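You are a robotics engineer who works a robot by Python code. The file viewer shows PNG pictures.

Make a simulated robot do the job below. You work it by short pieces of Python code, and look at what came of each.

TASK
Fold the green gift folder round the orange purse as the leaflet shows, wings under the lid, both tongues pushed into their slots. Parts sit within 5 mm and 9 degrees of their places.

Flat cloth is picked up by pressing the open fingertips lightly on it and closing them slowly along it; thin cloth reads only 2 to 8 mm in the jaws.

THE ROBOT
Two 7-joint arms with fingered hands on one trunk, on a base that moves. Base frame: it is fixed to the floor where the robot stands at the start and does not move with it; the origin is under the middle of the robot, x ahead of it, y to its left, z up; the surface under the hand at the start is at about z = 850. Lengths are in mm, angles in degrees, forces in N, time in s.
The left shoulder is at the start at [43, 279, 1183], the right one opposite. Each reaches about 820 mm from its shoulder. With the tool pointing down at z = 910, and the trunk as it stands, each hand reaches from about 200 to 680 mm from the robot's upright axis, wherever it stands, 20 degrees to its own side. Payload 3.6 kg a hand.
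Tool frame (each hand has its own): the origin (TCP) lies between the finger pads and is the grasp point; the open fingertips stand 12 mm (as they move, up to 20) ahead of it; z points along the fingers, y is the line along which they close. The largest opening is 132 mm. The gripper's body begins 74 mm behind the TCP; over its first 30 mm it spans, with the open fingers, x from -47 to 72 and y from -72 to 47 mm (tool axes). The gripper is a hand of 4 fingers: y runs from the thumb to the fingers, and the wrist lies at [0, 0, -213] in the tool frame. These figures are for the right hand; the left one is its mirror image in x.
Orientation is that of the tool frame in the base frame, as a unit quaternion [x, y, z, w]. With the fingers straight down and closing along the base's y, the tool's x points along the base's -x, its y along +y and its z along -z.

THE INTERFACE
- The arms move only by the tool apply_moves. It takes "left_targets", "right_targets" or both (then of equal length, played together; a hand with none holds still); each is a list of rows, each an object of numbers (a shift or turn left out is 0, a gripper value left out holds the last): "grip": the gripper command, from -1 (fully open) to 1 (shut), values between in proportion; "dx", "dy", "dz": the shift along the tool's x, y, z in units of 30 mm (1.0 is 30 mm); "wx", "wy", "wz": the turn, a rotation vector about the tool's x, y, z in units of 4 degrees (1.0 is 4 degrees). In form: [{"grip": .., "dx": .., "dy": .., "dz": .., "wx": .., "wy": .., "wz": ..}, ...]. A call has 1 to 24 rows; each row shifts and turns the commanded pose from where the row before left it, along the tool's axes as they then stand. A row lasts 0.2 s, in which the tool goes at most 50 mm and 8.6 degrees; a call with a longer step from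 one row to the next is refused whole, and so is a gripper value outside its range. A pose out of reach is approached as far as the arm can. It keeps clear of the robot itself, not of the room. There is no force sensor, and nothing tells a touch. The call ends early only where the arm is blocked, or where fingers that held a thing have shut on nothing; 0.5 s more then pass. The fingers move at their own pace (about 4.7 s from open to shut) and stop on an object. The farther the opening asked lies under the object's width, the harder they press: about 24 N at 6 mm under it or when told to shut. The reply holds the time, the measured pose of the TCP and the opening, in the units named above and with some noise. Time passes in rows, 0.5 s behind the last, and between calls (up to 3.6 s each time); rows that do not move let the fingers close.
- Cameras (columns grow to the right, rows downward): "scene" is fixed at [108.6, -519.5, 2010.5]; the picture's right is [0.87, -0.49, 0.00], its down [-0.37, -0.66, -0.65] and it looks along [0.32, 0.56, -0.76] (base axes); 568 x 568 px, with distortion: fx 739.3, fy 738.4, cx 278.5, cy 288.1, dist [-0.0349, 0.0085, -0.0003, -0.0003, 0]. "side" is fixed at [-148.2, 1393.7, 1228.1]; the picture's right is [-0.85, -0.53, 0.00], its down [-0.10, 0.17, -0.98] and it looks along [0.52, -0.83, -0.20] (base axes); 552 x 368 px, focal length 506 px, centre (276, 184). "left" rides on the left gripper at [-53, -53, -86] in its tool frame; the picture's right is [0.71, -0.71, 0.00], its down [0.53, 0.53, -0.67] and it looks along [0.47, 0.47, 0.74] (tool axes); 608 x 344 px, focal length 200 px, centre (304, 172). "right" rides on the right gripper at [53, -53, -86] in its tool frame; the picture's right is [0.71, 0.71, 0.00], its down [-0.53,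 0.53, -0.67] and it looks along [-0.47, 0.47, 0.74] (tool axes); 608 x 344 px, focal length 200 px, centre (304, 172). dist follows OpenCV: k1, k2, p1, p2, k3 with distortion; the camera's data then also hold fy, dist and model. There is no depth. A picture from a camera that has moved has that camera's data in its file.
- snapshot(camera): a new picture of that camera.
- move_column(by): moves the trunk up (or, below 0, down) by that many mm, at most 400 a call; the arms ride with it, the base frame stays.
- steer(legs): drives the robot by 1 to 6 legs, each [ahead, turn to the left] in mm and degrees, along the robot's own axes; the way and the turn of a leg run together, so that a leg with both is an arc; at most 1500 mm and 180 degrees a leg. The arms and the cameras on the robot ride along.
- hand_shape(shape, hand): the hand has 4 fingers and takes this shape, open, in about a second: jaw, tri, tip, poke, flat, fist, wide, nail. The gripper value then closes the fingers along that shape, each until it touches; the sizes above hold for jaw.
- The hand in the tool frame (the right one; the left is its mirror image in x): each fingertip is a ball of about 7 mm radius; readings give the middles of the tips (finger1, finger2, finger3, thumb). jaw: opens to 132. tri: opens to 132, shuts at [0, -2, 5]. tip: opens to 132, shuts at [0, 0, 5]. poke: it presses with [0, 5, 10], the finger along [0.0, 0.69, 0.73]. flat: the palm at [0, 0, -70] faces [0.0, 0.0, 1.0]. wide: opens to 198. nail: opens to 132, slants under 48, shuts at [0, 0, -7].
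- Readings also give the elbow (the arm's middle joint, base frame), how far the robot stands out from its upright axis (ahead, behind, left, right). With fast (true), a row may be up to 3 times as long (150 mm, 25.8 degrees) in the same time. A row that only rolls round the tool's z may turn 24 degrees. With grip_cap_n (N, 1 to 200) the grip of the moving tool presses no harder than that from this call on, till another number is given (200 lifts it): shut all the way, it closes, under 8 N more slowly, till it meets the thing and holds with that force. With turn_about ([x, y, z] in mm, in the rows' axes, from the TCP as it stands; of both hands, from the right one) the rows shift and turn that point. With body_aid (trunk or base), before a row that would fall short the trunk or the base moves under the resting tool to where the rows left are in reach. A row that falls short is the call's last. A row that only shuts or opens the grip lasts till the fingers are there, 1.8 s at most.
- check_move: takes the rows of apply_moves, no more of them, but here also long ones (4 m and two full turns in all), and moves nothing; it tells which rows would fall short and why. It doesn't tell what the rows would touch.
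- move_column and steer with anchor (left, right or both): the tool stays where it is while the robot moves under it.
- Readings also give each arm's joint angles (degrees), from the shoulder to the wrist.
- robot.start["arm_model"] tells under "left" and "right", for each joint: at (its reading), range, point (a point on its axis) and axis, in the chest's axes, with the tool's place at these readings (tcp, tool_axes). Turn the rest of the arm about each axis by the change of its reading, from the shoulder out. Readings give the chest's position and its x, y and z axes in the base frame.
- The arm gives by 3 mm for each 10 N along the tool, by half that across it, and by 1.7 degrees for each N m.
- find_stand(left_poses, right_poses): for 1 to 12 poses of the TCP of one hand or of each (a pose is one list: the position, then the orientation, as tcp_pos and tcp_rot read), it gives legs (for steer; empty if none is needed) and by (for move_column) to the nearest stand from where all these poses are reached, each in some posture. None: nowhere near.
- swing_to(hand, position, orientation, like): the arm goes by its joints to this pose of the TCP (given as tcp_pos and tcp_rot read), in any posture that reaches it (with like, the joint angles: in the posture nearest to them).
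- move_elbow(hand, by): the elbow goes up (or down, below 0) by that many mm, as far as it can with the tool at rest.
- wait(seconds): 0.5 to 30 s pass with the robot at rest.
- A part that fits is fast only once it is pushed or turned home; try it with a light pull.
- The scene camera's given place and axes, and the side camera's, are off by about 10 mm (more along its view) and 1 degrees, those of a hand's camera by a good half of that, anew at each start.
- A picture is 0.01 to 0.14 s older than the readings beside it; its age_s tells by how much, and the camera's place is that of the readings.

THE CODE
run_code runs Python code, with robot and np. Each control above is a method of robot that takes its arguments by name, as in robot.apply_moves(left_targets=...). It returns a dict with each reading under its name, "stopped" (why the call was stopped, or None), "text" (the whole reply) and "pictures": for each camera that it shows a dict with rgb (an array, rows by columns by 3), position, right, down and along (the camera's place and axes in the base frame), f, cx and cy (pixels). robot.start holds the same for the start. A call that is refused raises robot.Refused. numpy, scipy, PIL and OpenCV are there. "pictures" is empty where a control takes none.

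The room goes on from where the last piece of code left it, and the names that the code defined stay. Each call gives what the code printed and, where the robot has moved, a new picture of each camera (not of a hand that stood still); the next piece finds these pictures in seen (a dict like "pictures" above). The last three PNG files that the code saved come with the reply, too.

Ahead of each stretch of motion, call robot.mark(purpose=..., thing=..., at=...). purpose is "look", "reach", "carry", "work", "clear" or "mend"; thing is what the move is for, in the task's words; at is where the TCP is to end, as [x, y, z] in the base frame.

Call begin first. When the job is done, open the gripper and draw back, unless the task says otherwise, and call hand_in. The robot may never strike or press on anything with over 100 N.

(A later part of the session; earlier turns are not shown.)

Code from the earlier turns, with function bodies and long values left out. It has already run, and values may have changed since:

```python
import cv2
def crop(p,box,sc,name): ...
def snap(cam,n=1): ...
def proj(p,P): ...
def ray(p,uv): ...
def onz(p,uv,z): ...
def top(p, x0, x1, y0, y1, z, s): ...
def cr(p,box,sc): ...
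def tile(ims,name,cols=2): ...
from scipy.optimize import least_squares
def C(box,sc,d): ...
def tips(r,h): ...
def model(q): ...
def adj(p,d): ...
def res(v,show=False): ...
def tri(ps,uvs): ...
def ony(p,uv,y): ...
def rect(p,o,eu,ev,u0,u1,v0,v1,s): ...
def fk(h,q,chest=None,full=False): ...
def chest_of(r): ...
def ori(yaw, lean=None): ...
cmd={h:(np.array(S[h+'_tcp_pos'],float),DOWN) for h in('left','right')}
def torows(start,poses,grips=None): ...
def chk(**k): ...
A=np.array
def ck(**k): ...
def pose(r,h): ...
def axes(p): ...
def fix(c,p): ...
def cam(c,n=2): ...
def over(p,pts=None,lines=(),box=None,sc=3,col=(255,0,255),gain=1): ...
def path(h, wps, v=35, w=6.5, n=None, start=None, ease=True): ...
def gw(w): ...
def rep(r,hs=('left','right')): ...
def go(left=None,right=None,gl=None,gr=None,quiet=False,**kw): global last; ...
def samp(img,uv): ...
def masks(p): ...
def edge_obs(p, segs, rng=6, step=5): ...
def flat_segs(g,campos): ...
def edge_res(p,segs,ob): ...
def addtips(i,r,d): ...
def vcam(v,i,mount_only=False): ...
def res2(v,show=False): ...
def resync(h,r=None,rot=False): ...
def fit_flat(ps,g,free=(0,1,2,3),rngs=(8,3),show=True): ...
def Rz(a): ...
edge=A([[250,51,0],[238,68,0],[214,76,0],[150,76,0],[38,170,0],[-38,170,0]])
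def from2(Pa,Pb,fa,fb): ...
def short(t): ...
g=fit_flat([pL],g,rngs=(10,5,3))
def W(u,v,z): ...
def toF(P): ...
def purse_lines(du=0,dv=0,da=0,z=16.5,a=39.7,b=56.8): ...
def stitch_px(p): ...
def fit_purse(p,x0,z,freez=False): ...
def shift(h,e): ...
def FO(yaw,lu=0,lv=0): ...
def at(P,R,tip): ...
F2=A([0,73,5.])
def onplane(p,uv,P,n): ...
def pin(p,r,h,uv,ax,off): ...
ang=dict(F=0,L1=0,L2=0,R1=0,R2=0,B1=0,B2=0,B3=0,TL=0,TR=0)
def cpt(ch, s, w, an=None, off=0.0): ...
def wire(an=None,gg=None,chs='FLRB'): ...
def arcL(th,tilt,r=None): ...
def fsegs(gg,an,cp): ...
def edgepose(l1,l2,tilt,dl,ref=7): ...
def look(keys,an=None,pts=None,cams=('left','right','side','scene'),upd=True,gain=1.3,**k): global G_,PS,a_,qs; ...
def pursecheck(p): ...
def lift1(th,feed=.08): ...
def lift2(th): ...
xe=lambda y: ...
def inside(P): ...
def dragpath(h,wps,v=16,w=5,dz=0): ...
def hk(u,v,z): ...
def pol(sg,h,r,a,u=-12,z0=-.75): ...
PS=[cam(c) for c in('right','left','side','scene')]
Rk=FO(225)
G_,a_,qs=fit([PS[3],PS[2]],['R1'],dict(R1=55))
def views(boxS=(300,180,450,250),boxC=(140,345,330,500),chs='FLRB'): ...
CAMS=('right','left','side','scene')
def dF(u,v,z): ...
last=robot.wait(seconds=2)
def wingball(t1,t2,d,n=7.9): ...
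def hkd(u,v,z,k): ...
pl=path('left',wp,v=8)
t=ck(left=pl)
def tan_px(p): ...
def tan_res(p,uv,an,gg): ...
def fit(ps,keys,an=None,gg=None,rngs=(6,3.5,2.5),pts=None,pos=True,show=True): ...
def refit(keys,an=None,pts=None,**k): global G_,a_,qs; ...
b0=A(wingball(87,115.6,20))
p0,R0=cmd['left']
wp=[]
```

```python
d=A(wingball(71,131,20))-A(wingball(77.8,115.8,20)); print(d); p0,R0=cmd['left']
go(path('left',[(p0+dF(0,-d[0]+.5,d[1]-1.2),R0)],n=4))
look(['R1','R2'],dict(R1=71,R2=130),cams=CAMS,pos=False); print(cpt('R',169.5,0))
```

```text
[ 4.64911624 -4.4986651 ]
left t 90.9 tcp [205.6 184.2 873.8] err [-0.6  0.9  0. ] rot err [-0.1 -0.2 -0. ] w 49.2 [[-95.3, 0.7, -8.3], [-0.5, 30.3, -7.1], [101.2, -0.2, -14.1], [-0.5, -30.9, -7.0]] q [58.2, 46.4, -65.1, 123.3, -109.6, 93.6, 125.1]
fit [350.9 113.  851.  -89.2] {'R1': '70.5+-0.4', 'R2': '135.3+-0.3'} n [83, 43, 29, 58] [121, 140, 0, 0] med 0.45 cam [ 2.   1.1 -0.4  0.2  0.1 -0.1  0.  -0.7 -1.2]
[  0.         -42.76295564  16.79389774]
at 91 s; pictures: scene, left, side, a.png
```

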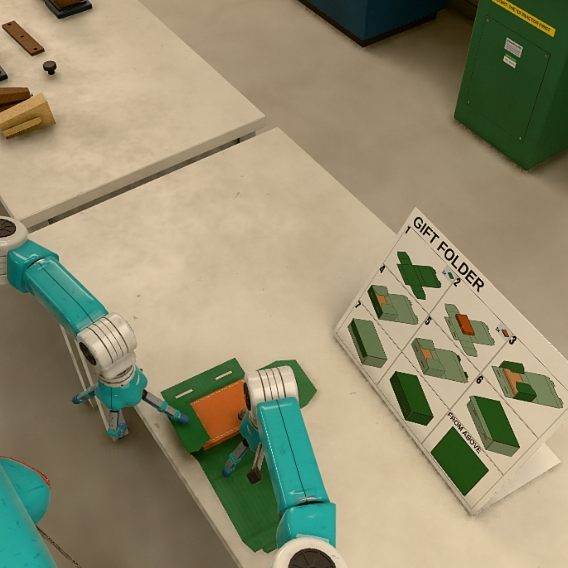

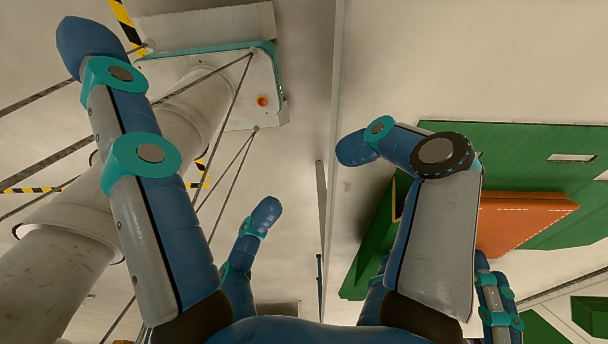

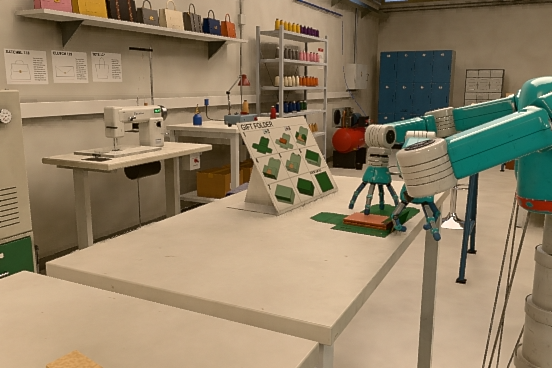

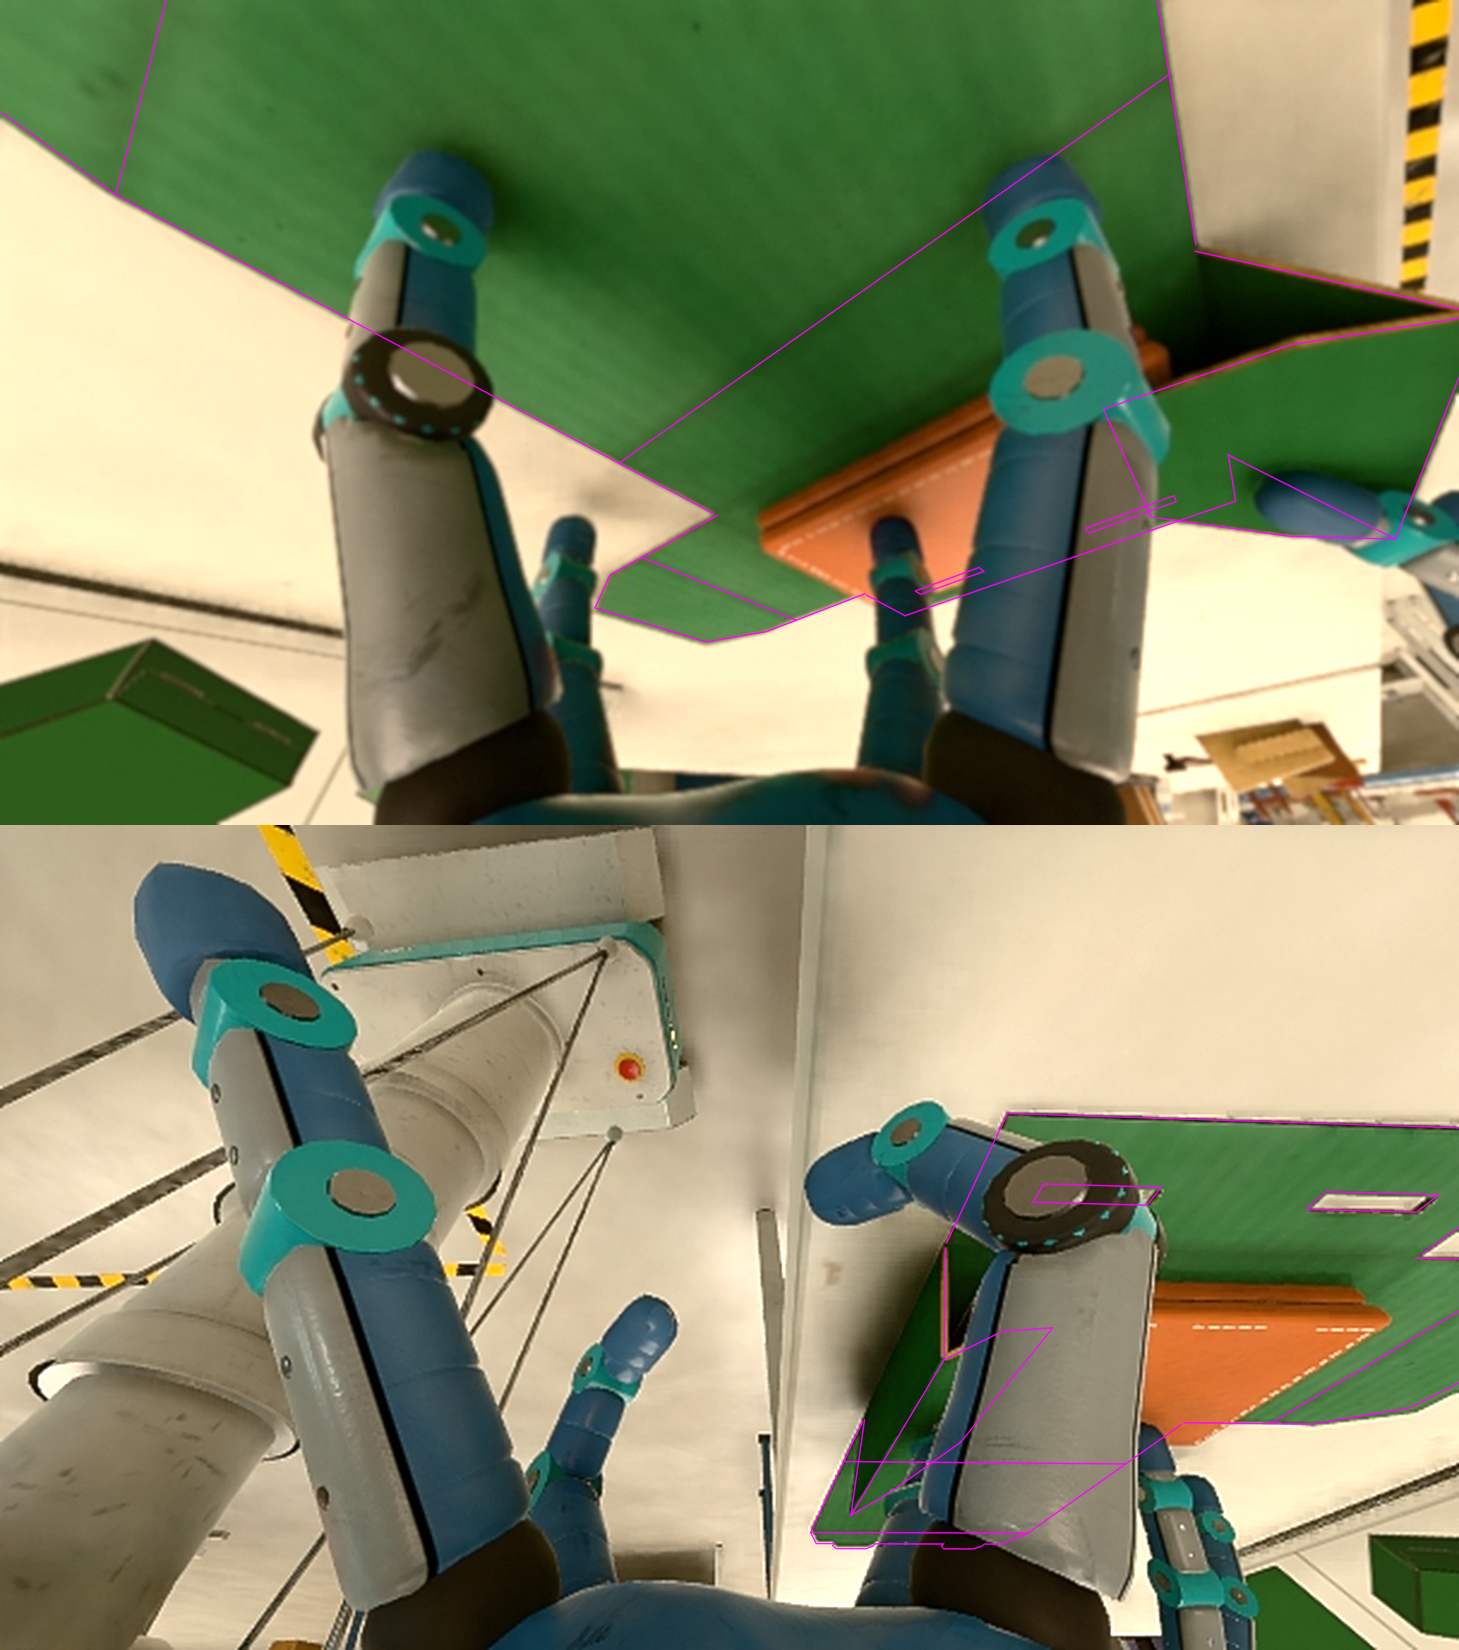

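```python
wp=[]
for t1,t2,d,n,k in((71,105,21,8,.7),(72,75,23,9,0),(72,65,20,25,0)):
    r,z=wingball(t1,t2,d,n); wp.append(hkd(-5,-r,z,k))
robot.mark(purpose='clear',thing='near wing',at=[150,200,885])
pl=path('left',wp,v=10)
go(pl); look(['R1','R2'],dict(R1=72,R2=73),cams=CAMS,pos=False)
p0,R0=cmd['right']; Rd=FO(70)
pr=path('right',[(p0+[2,0,15],R0),(W(137,3,27),Rd),(W(137,0,8.3),Rd)],v=14)
pl=path('left',[(A([160,215,890.]),ori(73))],n=len(pr))
t=ck(left=pl,right=pr); print(t,len(pr))
```

```text
left t 92.8 tcp [187.5 180.5 912.5] err [-0.5  0.4 -1.1] rot err [ 0.1  0.1 -0.1] w 49.2 [[-95.3, 0.7, -8.3], [-0.5, 30.3, -7.1], [94.8, 0.3, -8.0], [-0.5, -30.9, -7.0]] q [61.0, 47.5, -61.8, 129.1, -103.9, 97.7, 130.0]
fit [350.8 112.8 850.9 -89.2] {'R1': '71.2+-0.4', 'R2': '70.6+-0.6'} n [89, 67, 28, 59] [129, 119, 0, 0] med 0.45 cam [ 0.9  0.4 -1.6  0.3  0.1 -0.1 -0.  -0.9 -1.4]
every row is in reach 8
at 93 s; pictures: scene, left, side, a.png
```

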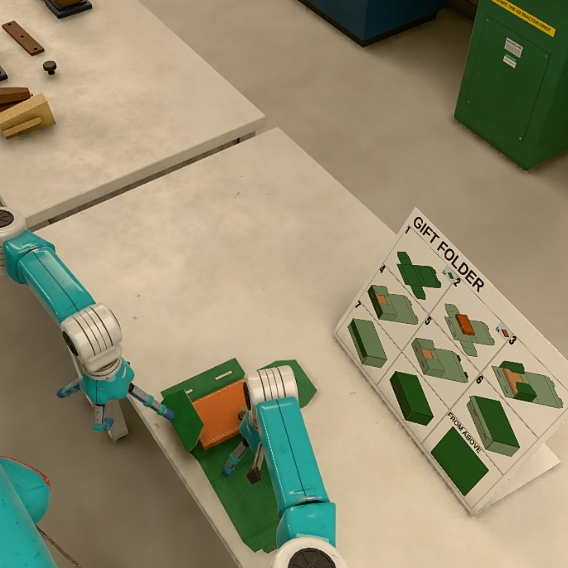

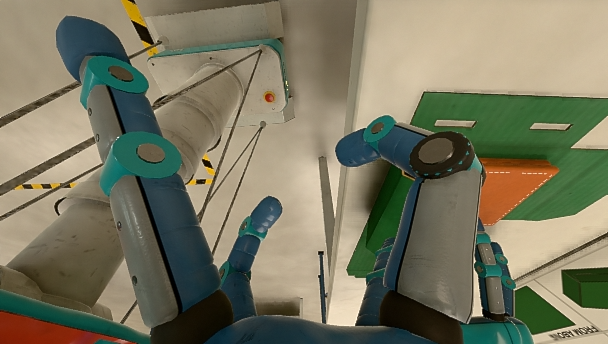

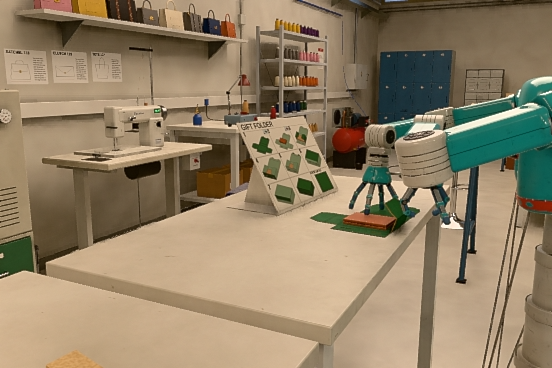

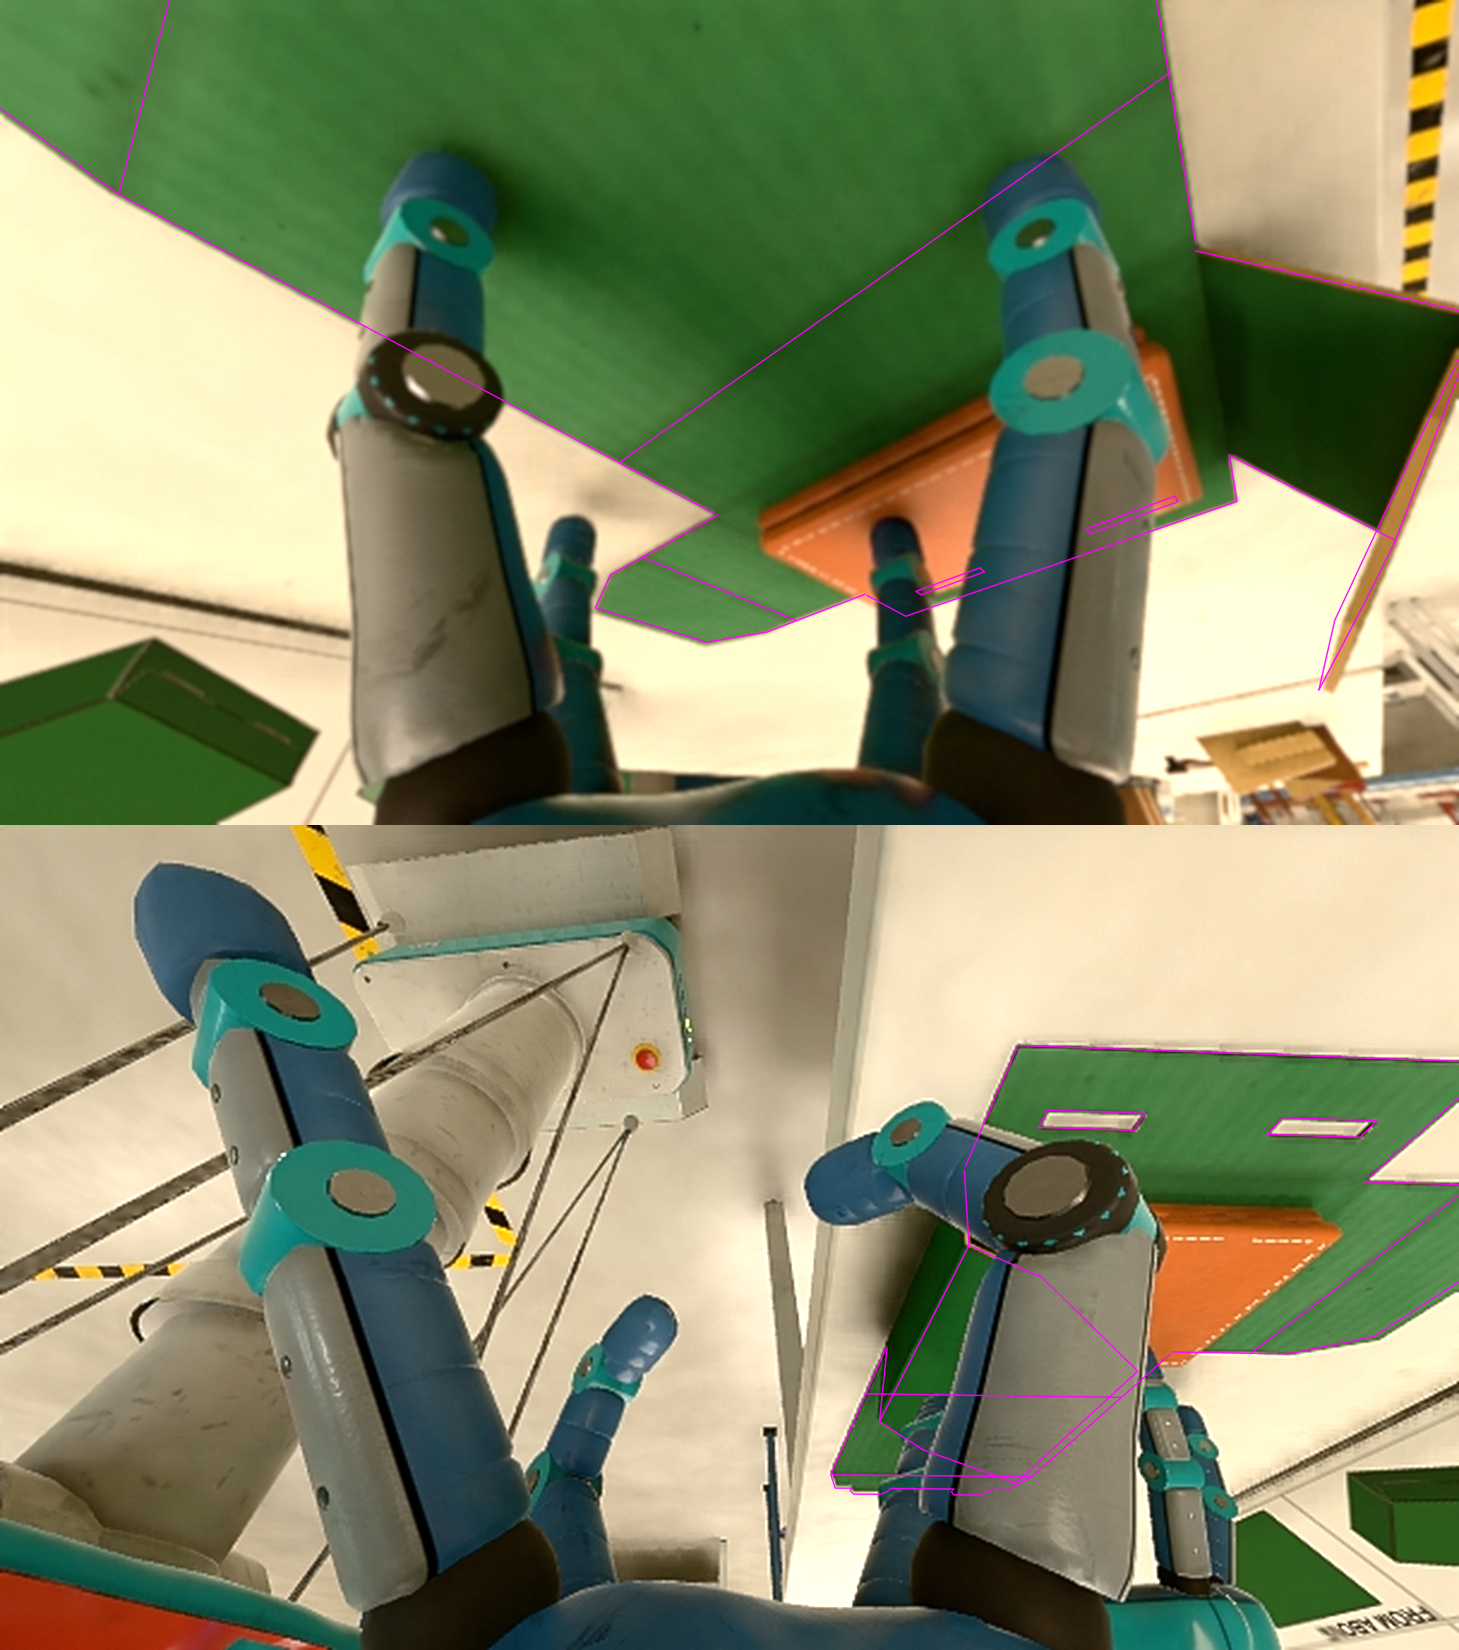

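```python
ang.update(R1=71.2,R2=70)
pl=path('left',[(A([145,222,890.]),ori(73))]); pr=path('right',[(p0+[2,0,15],R0),(W(137,3,27),Rd),(W(137,0,8.3),Rd)],v=14,n=len(pl))
robot.mark(purpose='reach',thing='green gift folder, to turn it',at=[float(x) for x in pr[-1][0]])
go(pl,pr); look([],cams=CAMS); print(toF(tips(last,'right')).round(1).tolist())
pr,fp=dragpath('right',[(333,50,-30),(315,0,29)],w=4.5)
print(len(pr),max(np.linalg.norm(np.diff([p for p,_ in pr],axis=0),axis=1)),'max x',max((p+R.apply(np.r_[edge,edge*[1,-1,1]][[0,1,2,6,7,8]]))[:,0].max() for p,R in fp))
print(ck(right=pr[1::2]+pr[-1:]))
```

```text
left t 96.8 tcp [144.  223.  889.7] err [-1.   1.  -0.3] rot err [-0.2  0.   0.2] w 49.2 [[-95.3, 0.7, -8.3], [-0.5, 30.3, -7.1], [94.8, 0.3, -8.0], [-0.5, -30.9, -7.0]] q [58.8, 59.2, -68.5, 138.7, -107.0, 89.1, 65.1]
right t 96.8 tcp [354.8 -22.1 863.4] err [2.  2.1 4.2] rot err [ 0.2 -0.   0.2] w 130.3 [[72.3, 0.3, 5.0], [-0.4, 73.3, 5.6], [-72.6, 0.0, 4.8], [-0.3, -72.4, 5.2]] q [72.2, 27.1, -71.7, 85.6, 75.3, -86.0, 8.3]
fit [351.  113.7 852.2 -89.3] {} n [91, 0, 29, 65] [152, 0, 0, 0] med 0.56 cam [-0.   0.   0.   0.9  0.1  0.7  0.1  0.2 -0.3]
[[111.2, -65.8, 6.3], [67.0, 27.2, 5.9], [160.3, 70.5, 6.4], [204.1, -22.0, 5.7]]
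33 7.176832053620266 max x 583.0945781883443
every row is in reach
at 97 s; pictures: scene, right, left, side, a.png
```

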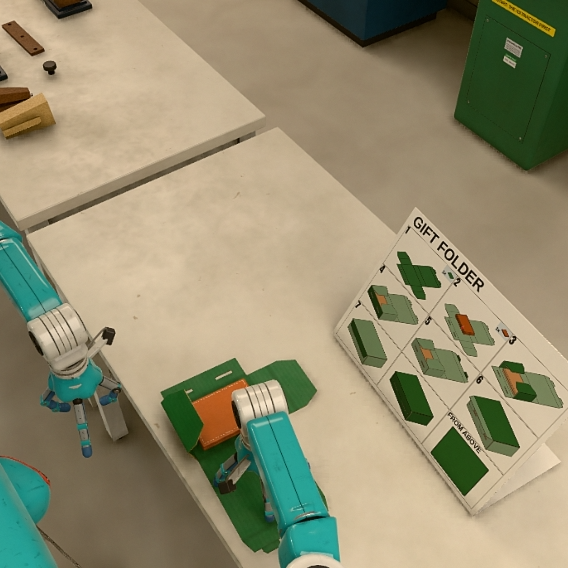

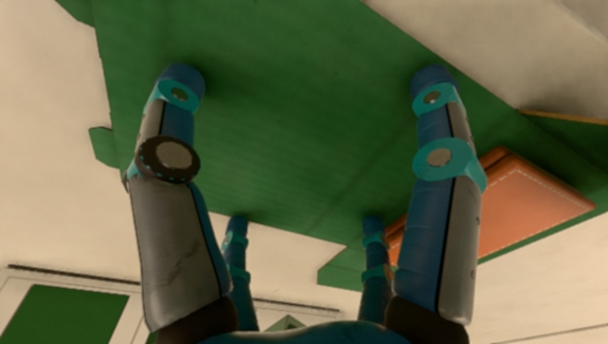

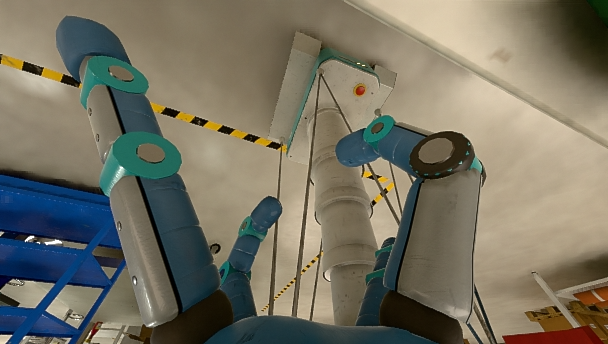

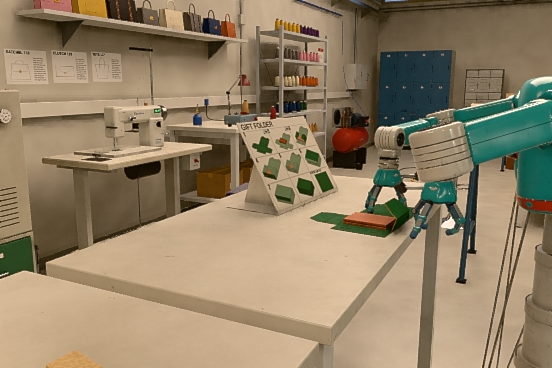

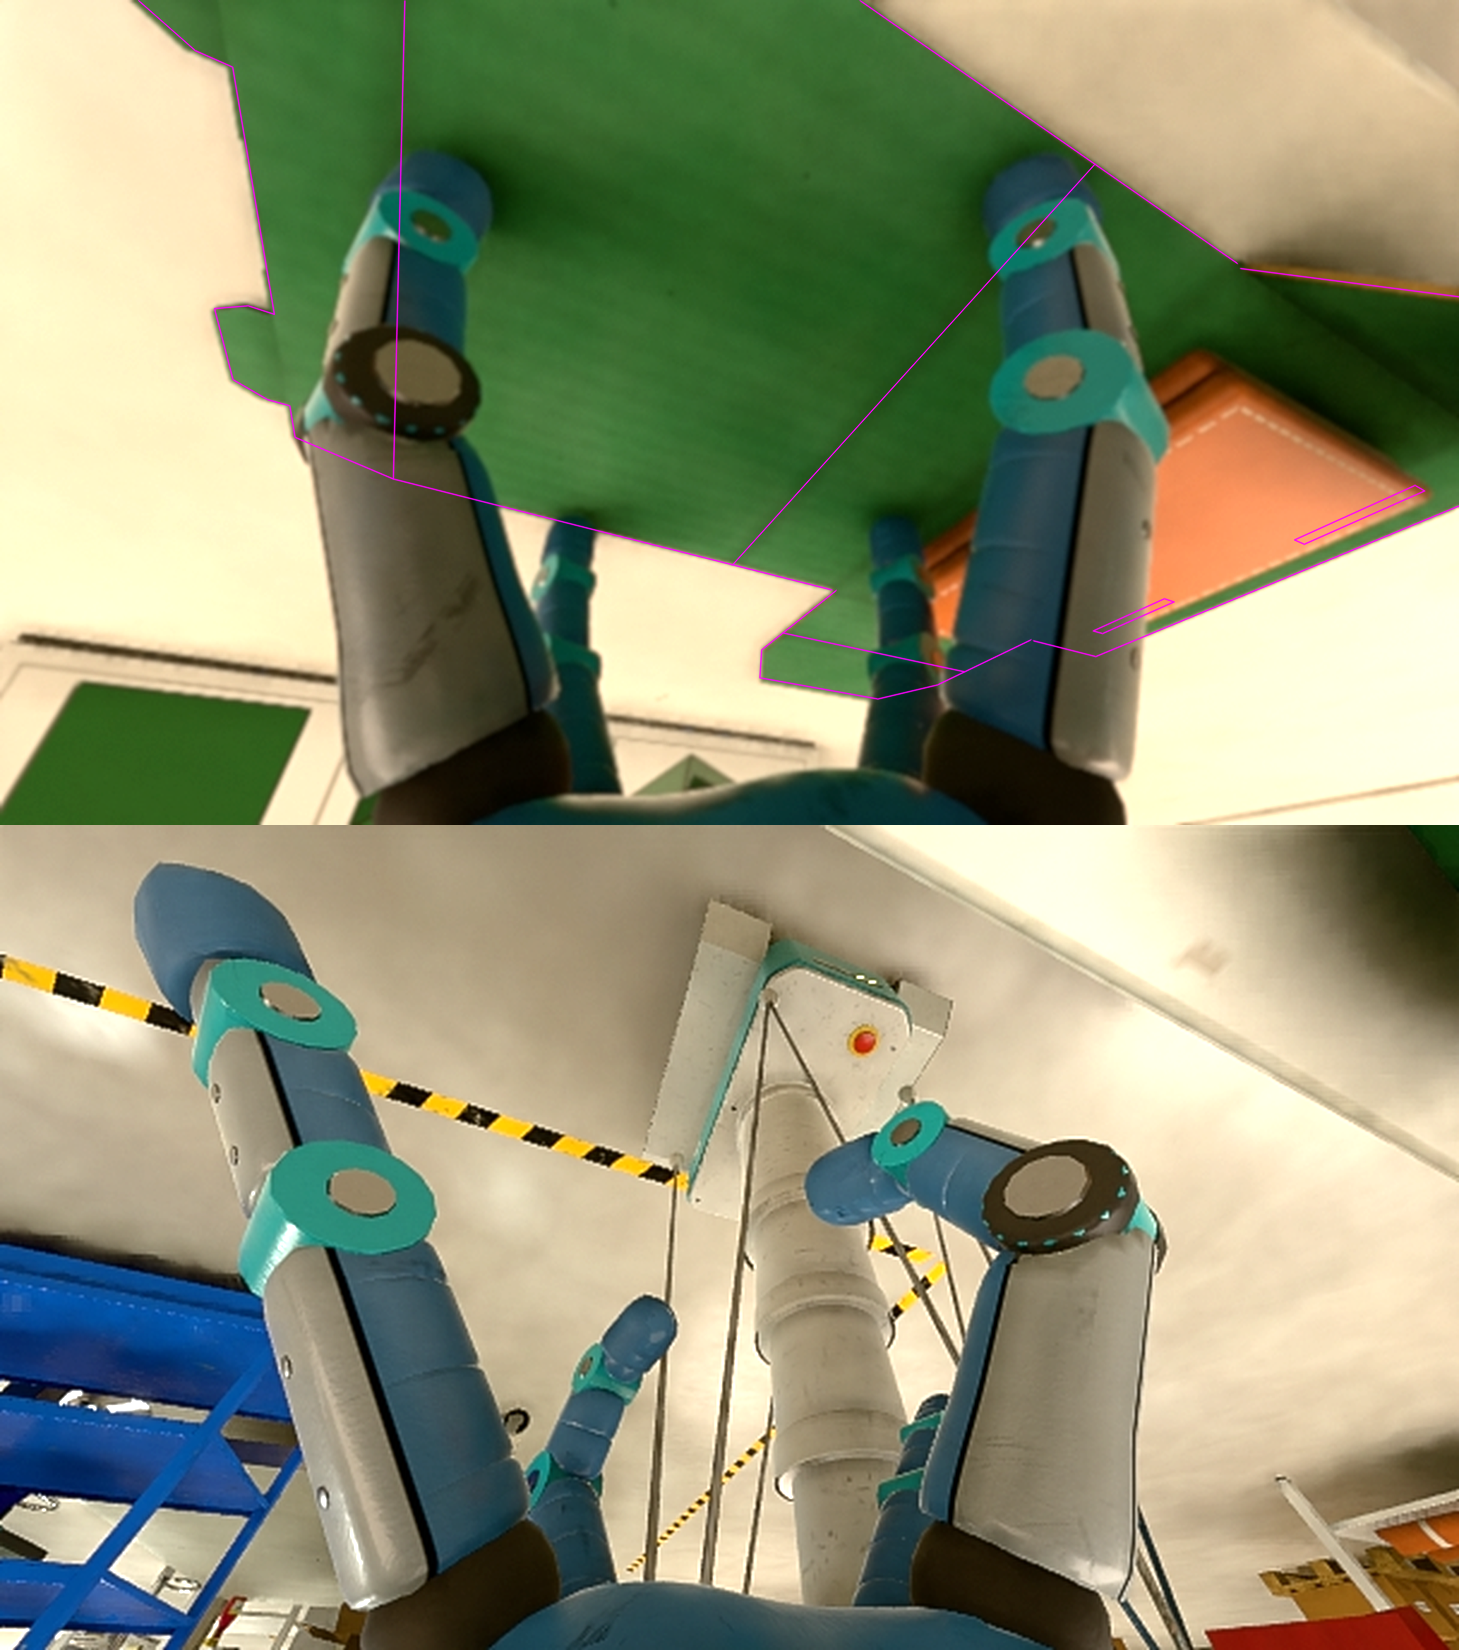

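```python
pr,fp=dragpath('right',[(333,50,-30),(316,0,30)],w=6.3)
robot.mark(purpose='carry',thing='green gift folder: turn the other wing and the slotted wall to the table edge',at=[float(x) for x in pr[-1][0]])
go(right=pr); g[0],g[1],g[3]=316,0,29
look([],cams=CAMS,rngs=(16,8,4,2.5)); print(toF(tips(last,'right')).round(1).tolist(),'D',inside(g[:3])); pursecheck(qs[0]); views(boxC=(160,370,380,560))
```

```text
right t 102.0 tcp [437.6  70.1 862.7] err [2.2 1.1 3.5] rot err [0.2 0.  0.1] w 131.5 [[72.3, 0.3, 5.0], [0.2, 73.6, 6.3], [-72.6, 0.0, 4.8], [-0.3, -72.4, 5.2]] q [84.5, -3.0, -70.5, 24.1, 80.1, -81.0, -139.9]
fit [319.2  10.3 851.9  23.1] {} n [105, 28, 34, 42] [156, 145, 0, 0] med 0.52 cam [ 2.2 -0.   2.2  0.5  0.1  1.2  0.8 -2.2 -1.3]
[[115.9, -62.0, 5.6], [60.6, 24.7, 4.5], [148.6, 79.2, 6.2], [203.0, -7.4, 5.6]] D 72.54460136664265
purse [332.02 -13.63  22.84] 19 0.3
purse offset [  2.4 -27. ] -0.3
at 102 s; pictures: scene, right, side, a.png, b.png
```

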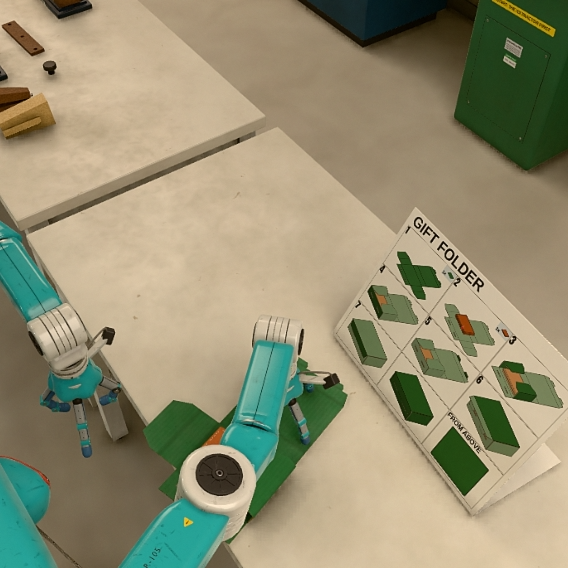

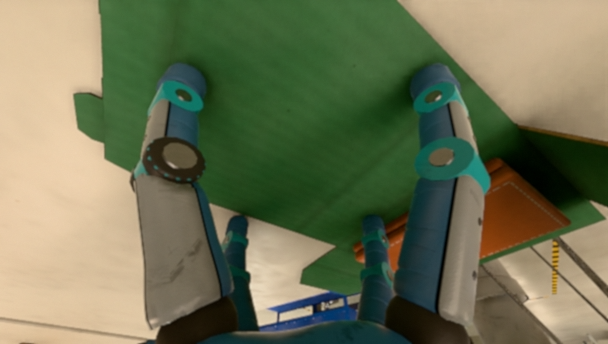

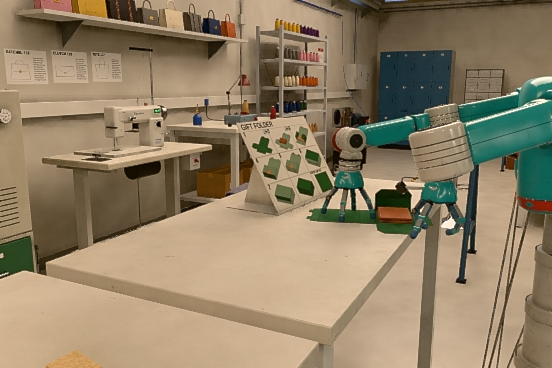

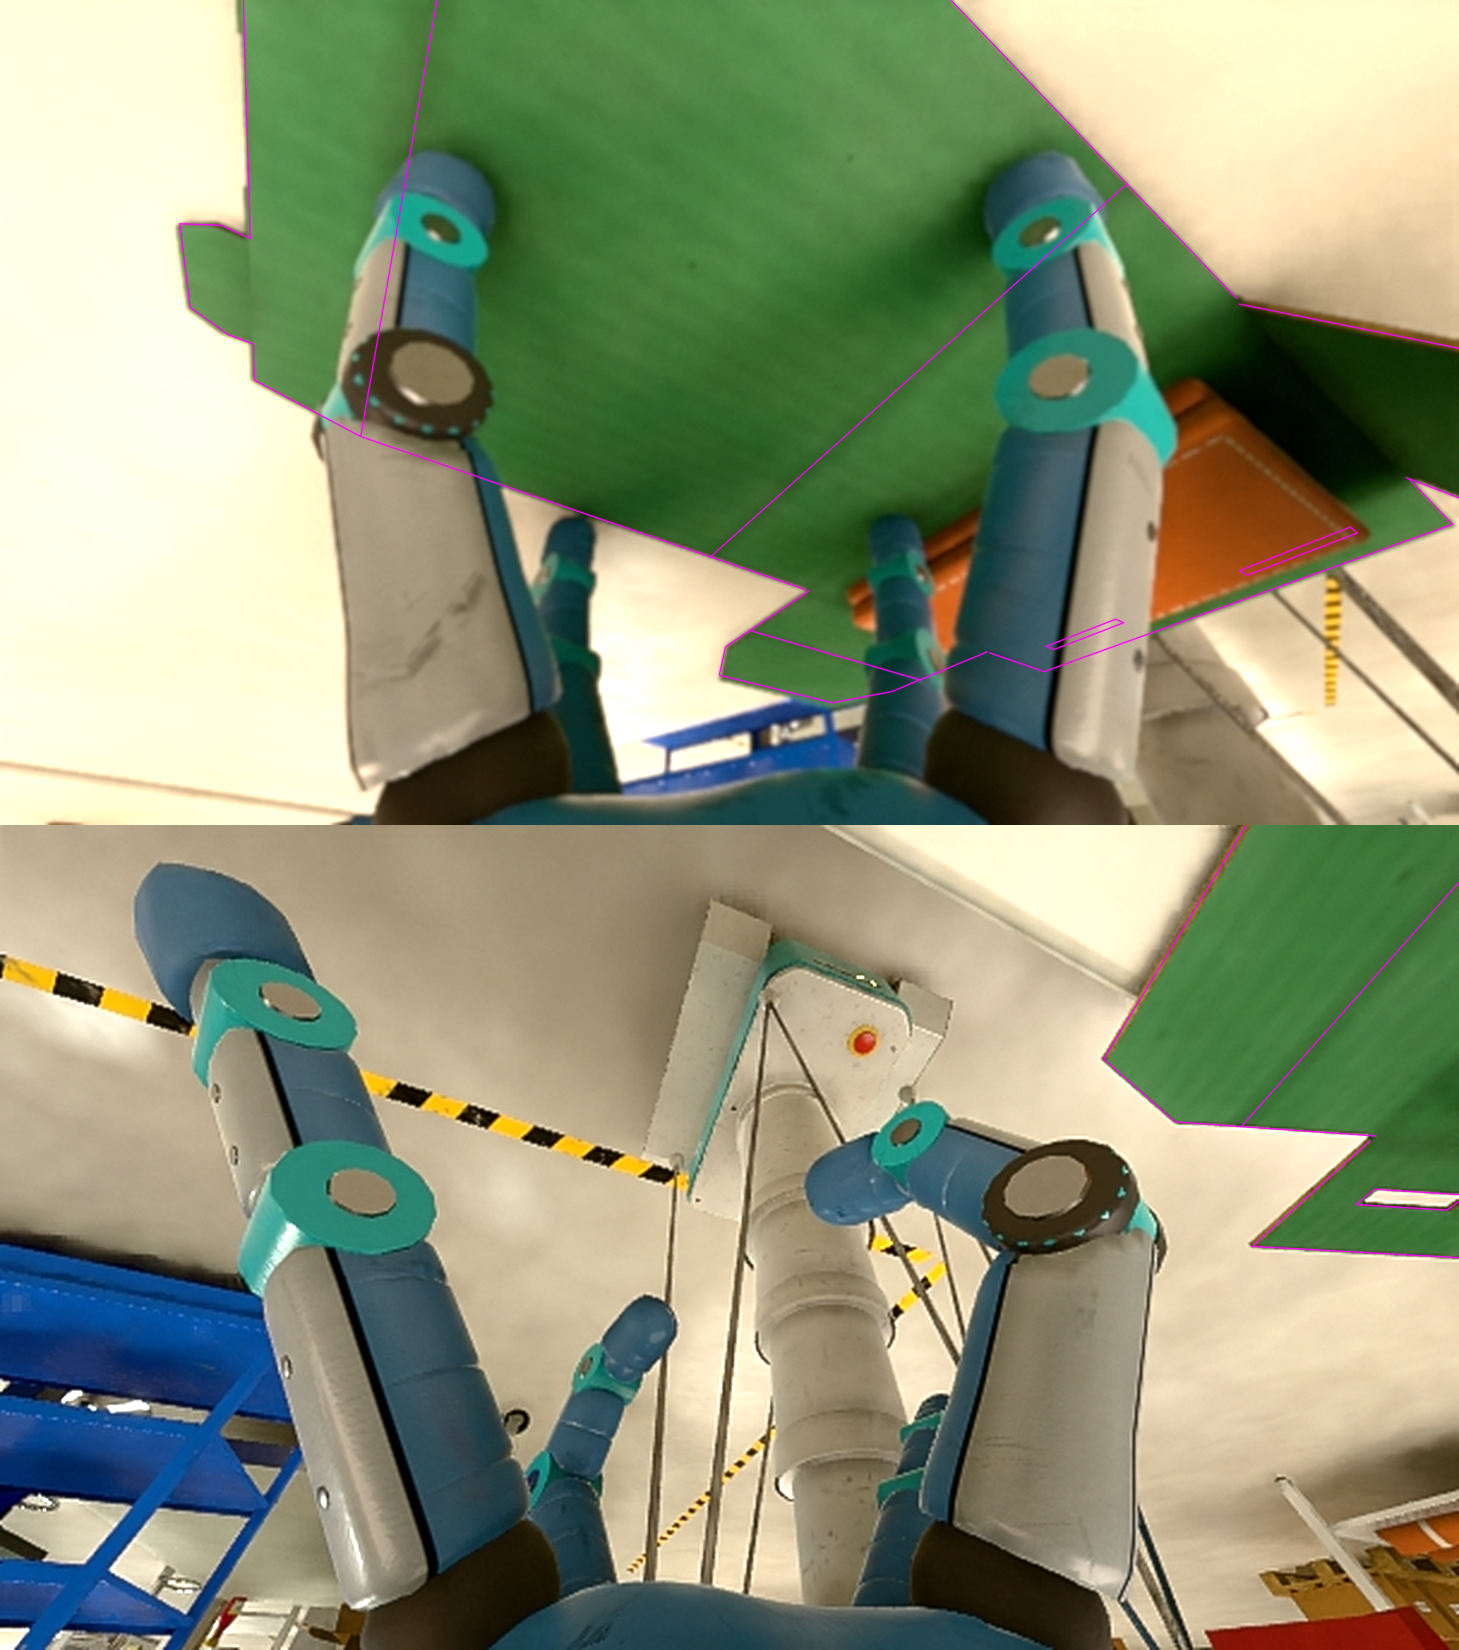

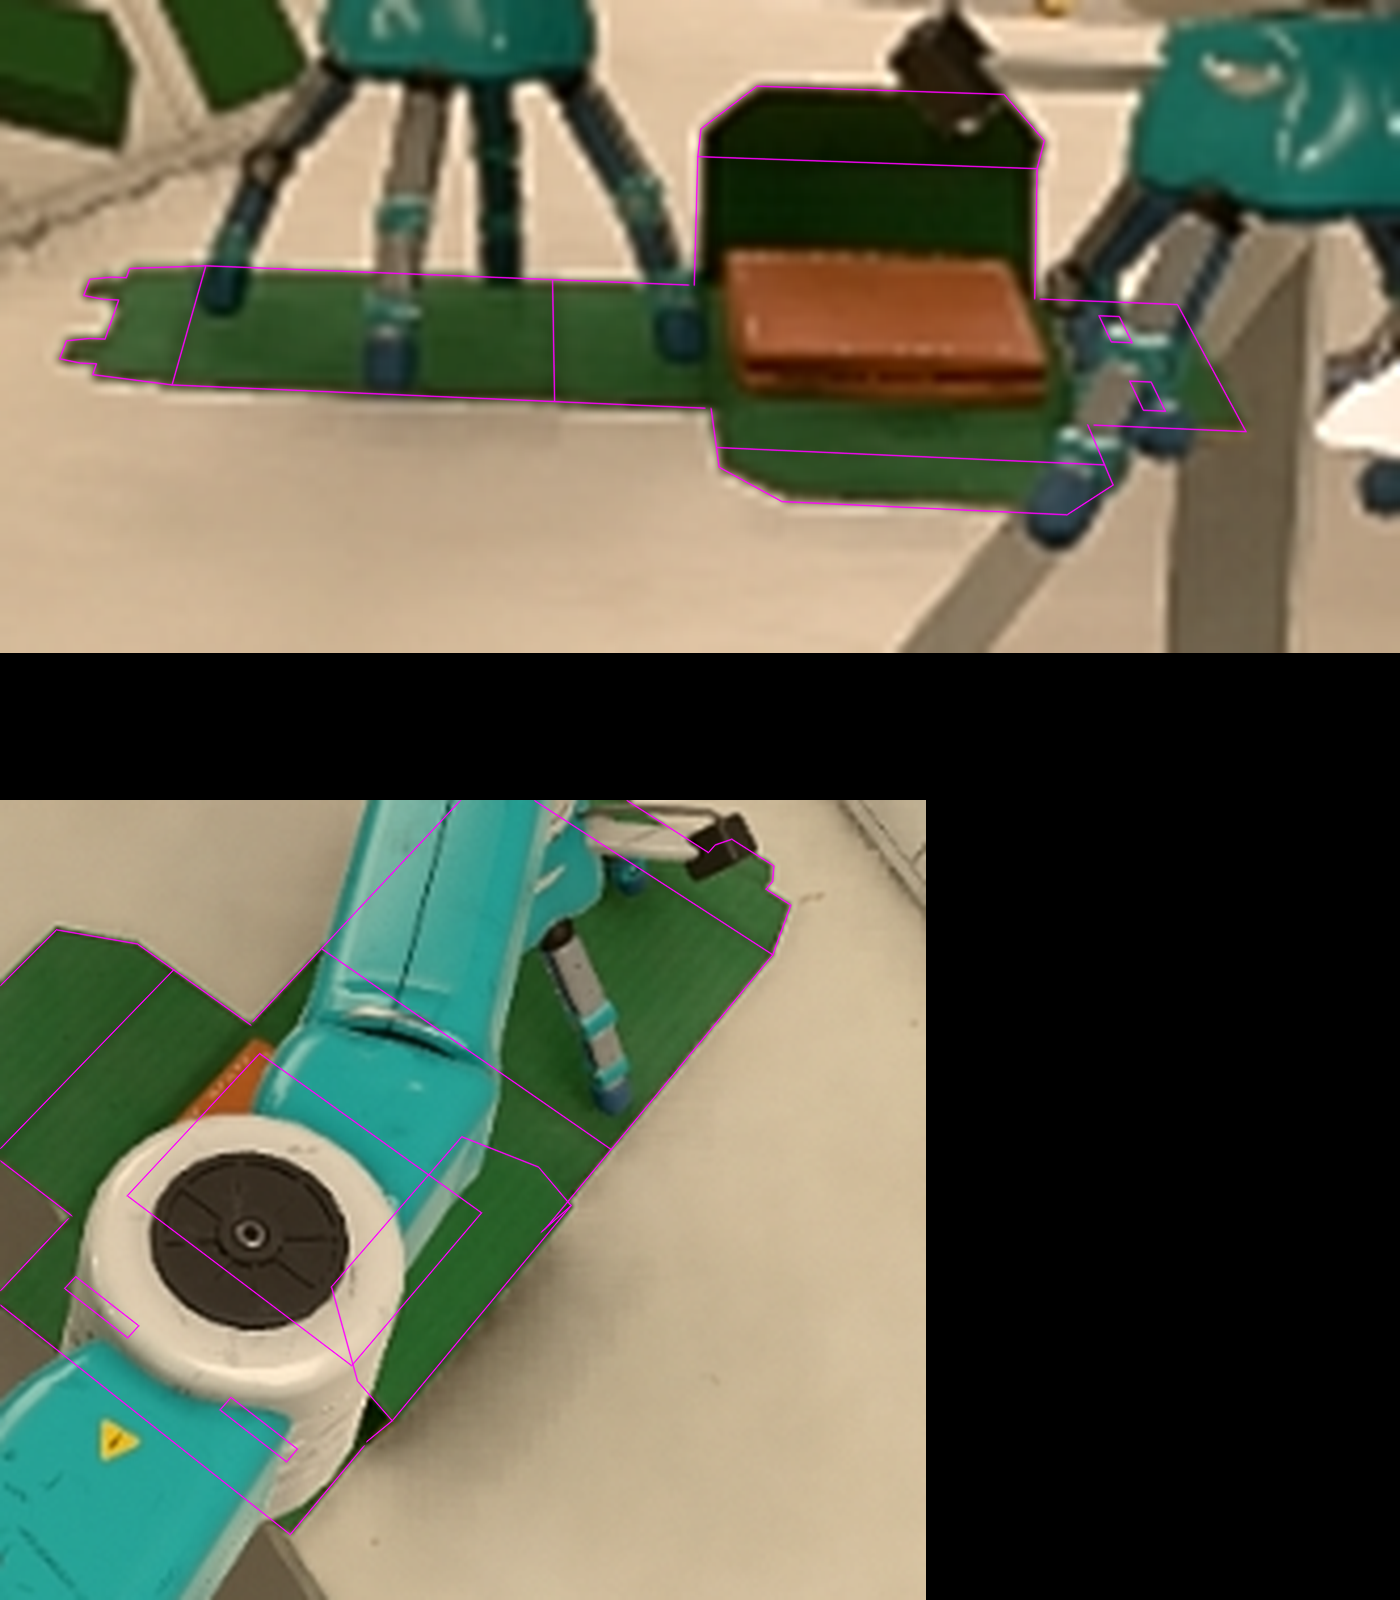

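```python
pr,fp=dragpath('right',[(313,-6,31)],w=3,v=6)
go(right=pr); g[0],g[1],g[3]=314,-4,30
look([],cams=CAMS,rngs=(12,6,3,2.5)); print('D',inside(g[:3]))
g[2]=851.2
p0,R0=cmd['right']; Rh=FO(90,lu=5.9)
pr=path('right',[(p0+[0,0,10],R0),(p0+[0,0,27],R0),at(W(28,-22,31),Rh,F2),at(W(25,-24,16.3),Rh,F2)],v=12)
t=ck(right=pr); print(t)
if t.startswith('every'):
    robot.mark(purpose='reach',thing='purse, to hold it down',at=[float(x) for x in pr[-1][0]])
    go(right=pr)
    last=robot.hand_shape(shape='wide',hand='left'); rep(last)
    look([],cams=CAMS,rngs=(12,6,3,2.5)); print(toF(tips(last,'right')).round(1).tolist(),'D',inside(g[:3]),inside([W(-22,160,0),W(-92,40,0)]),last['right_elbow'])
```

```text
right t 103.2 tcp [423.2  70.9 862.1] err [3.1 2.8 2.9] rot err [ 0.2 -0.1  0.3] w 131.4 [[72.2, -0.5, 5.7], [-0.2, 72.5, 5.5], [-72.6, 0.0, 4.8], [-0.3, -72.4, 5.2]] q [83.8, 2.7, -75.7, 37.7, 83.5, -80.5, -139.7]
fit [314.5   2.5 851.4  28. ] {} n [103, 24, 31, 40] [124, 139, 0, 0] med 0.52 cam [ 1.7  0.2  1.4  0.6  0.2  0.6  0.1 -1.9 -1.1]
D 67.05896641016874
every row is in reach
right t 105.4 tcp [415.   28.4 868.8] err [2.6 1.  3.8] rot err [ 0.2 -0.1 -0.2] w 131.9 [[72.7, 0.6, 4.7], [0.3, 73.9, 4.8], [-72.6, 0.0, 4.8], [0.4, -74.2, 4.6]] q [82.0, 9.2, -74.2, 45.1, 85.2, -86.9, -149.1]
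left t 106.3 tcp [143.8 223.1 889.8] err [-1.2  1.1 -0.2] rot err [-0.2  0.   0.2] w 194.4 [[-104.3, 0.1, -17.6], [0.1, 102.2, -15.6], [102.7, -0.4, -17.8], [-0.2, -104.6, -17.3]] q [58.8, 59.3, -68.5, 138.7, -107.0, 89.1, 65.1]
right t 106.3 tcp [415.   28.5 868.8] err [2.6 1.1 3.8] rot err [ 0.2 -0.1 -0.2] w 131.6 [[72.7, 0.6, 4.7], [0.3, 73.9, 4.8], [-72.6, 0.0, 4.8], [0.3, -73.1, 5.3]] q [82.0, 9.2, -74.2, 45.1, 85.2, -86.9, -149.0]
fit [312.8   2.4 852.   28.2] {} n [48, 9, 33, 37] [30, 126, 0, 0] med 0.49 cam [ 0.5  0.2  1.8  0.2 -0.   1.  -1.  -1.4 -1. ]
[[100.9, -97.9, 12.0], [28.4, -25.0, 19.4], [102.5, 47.4, 12.3], [174.7, -26.0, 4.3]] D 65.37253287884862 [-16.36026088 -34.9338739 ] [262.8, -192.2, 1126.7]
at 106 s; pictures: scene, right, left, side, a.png
```

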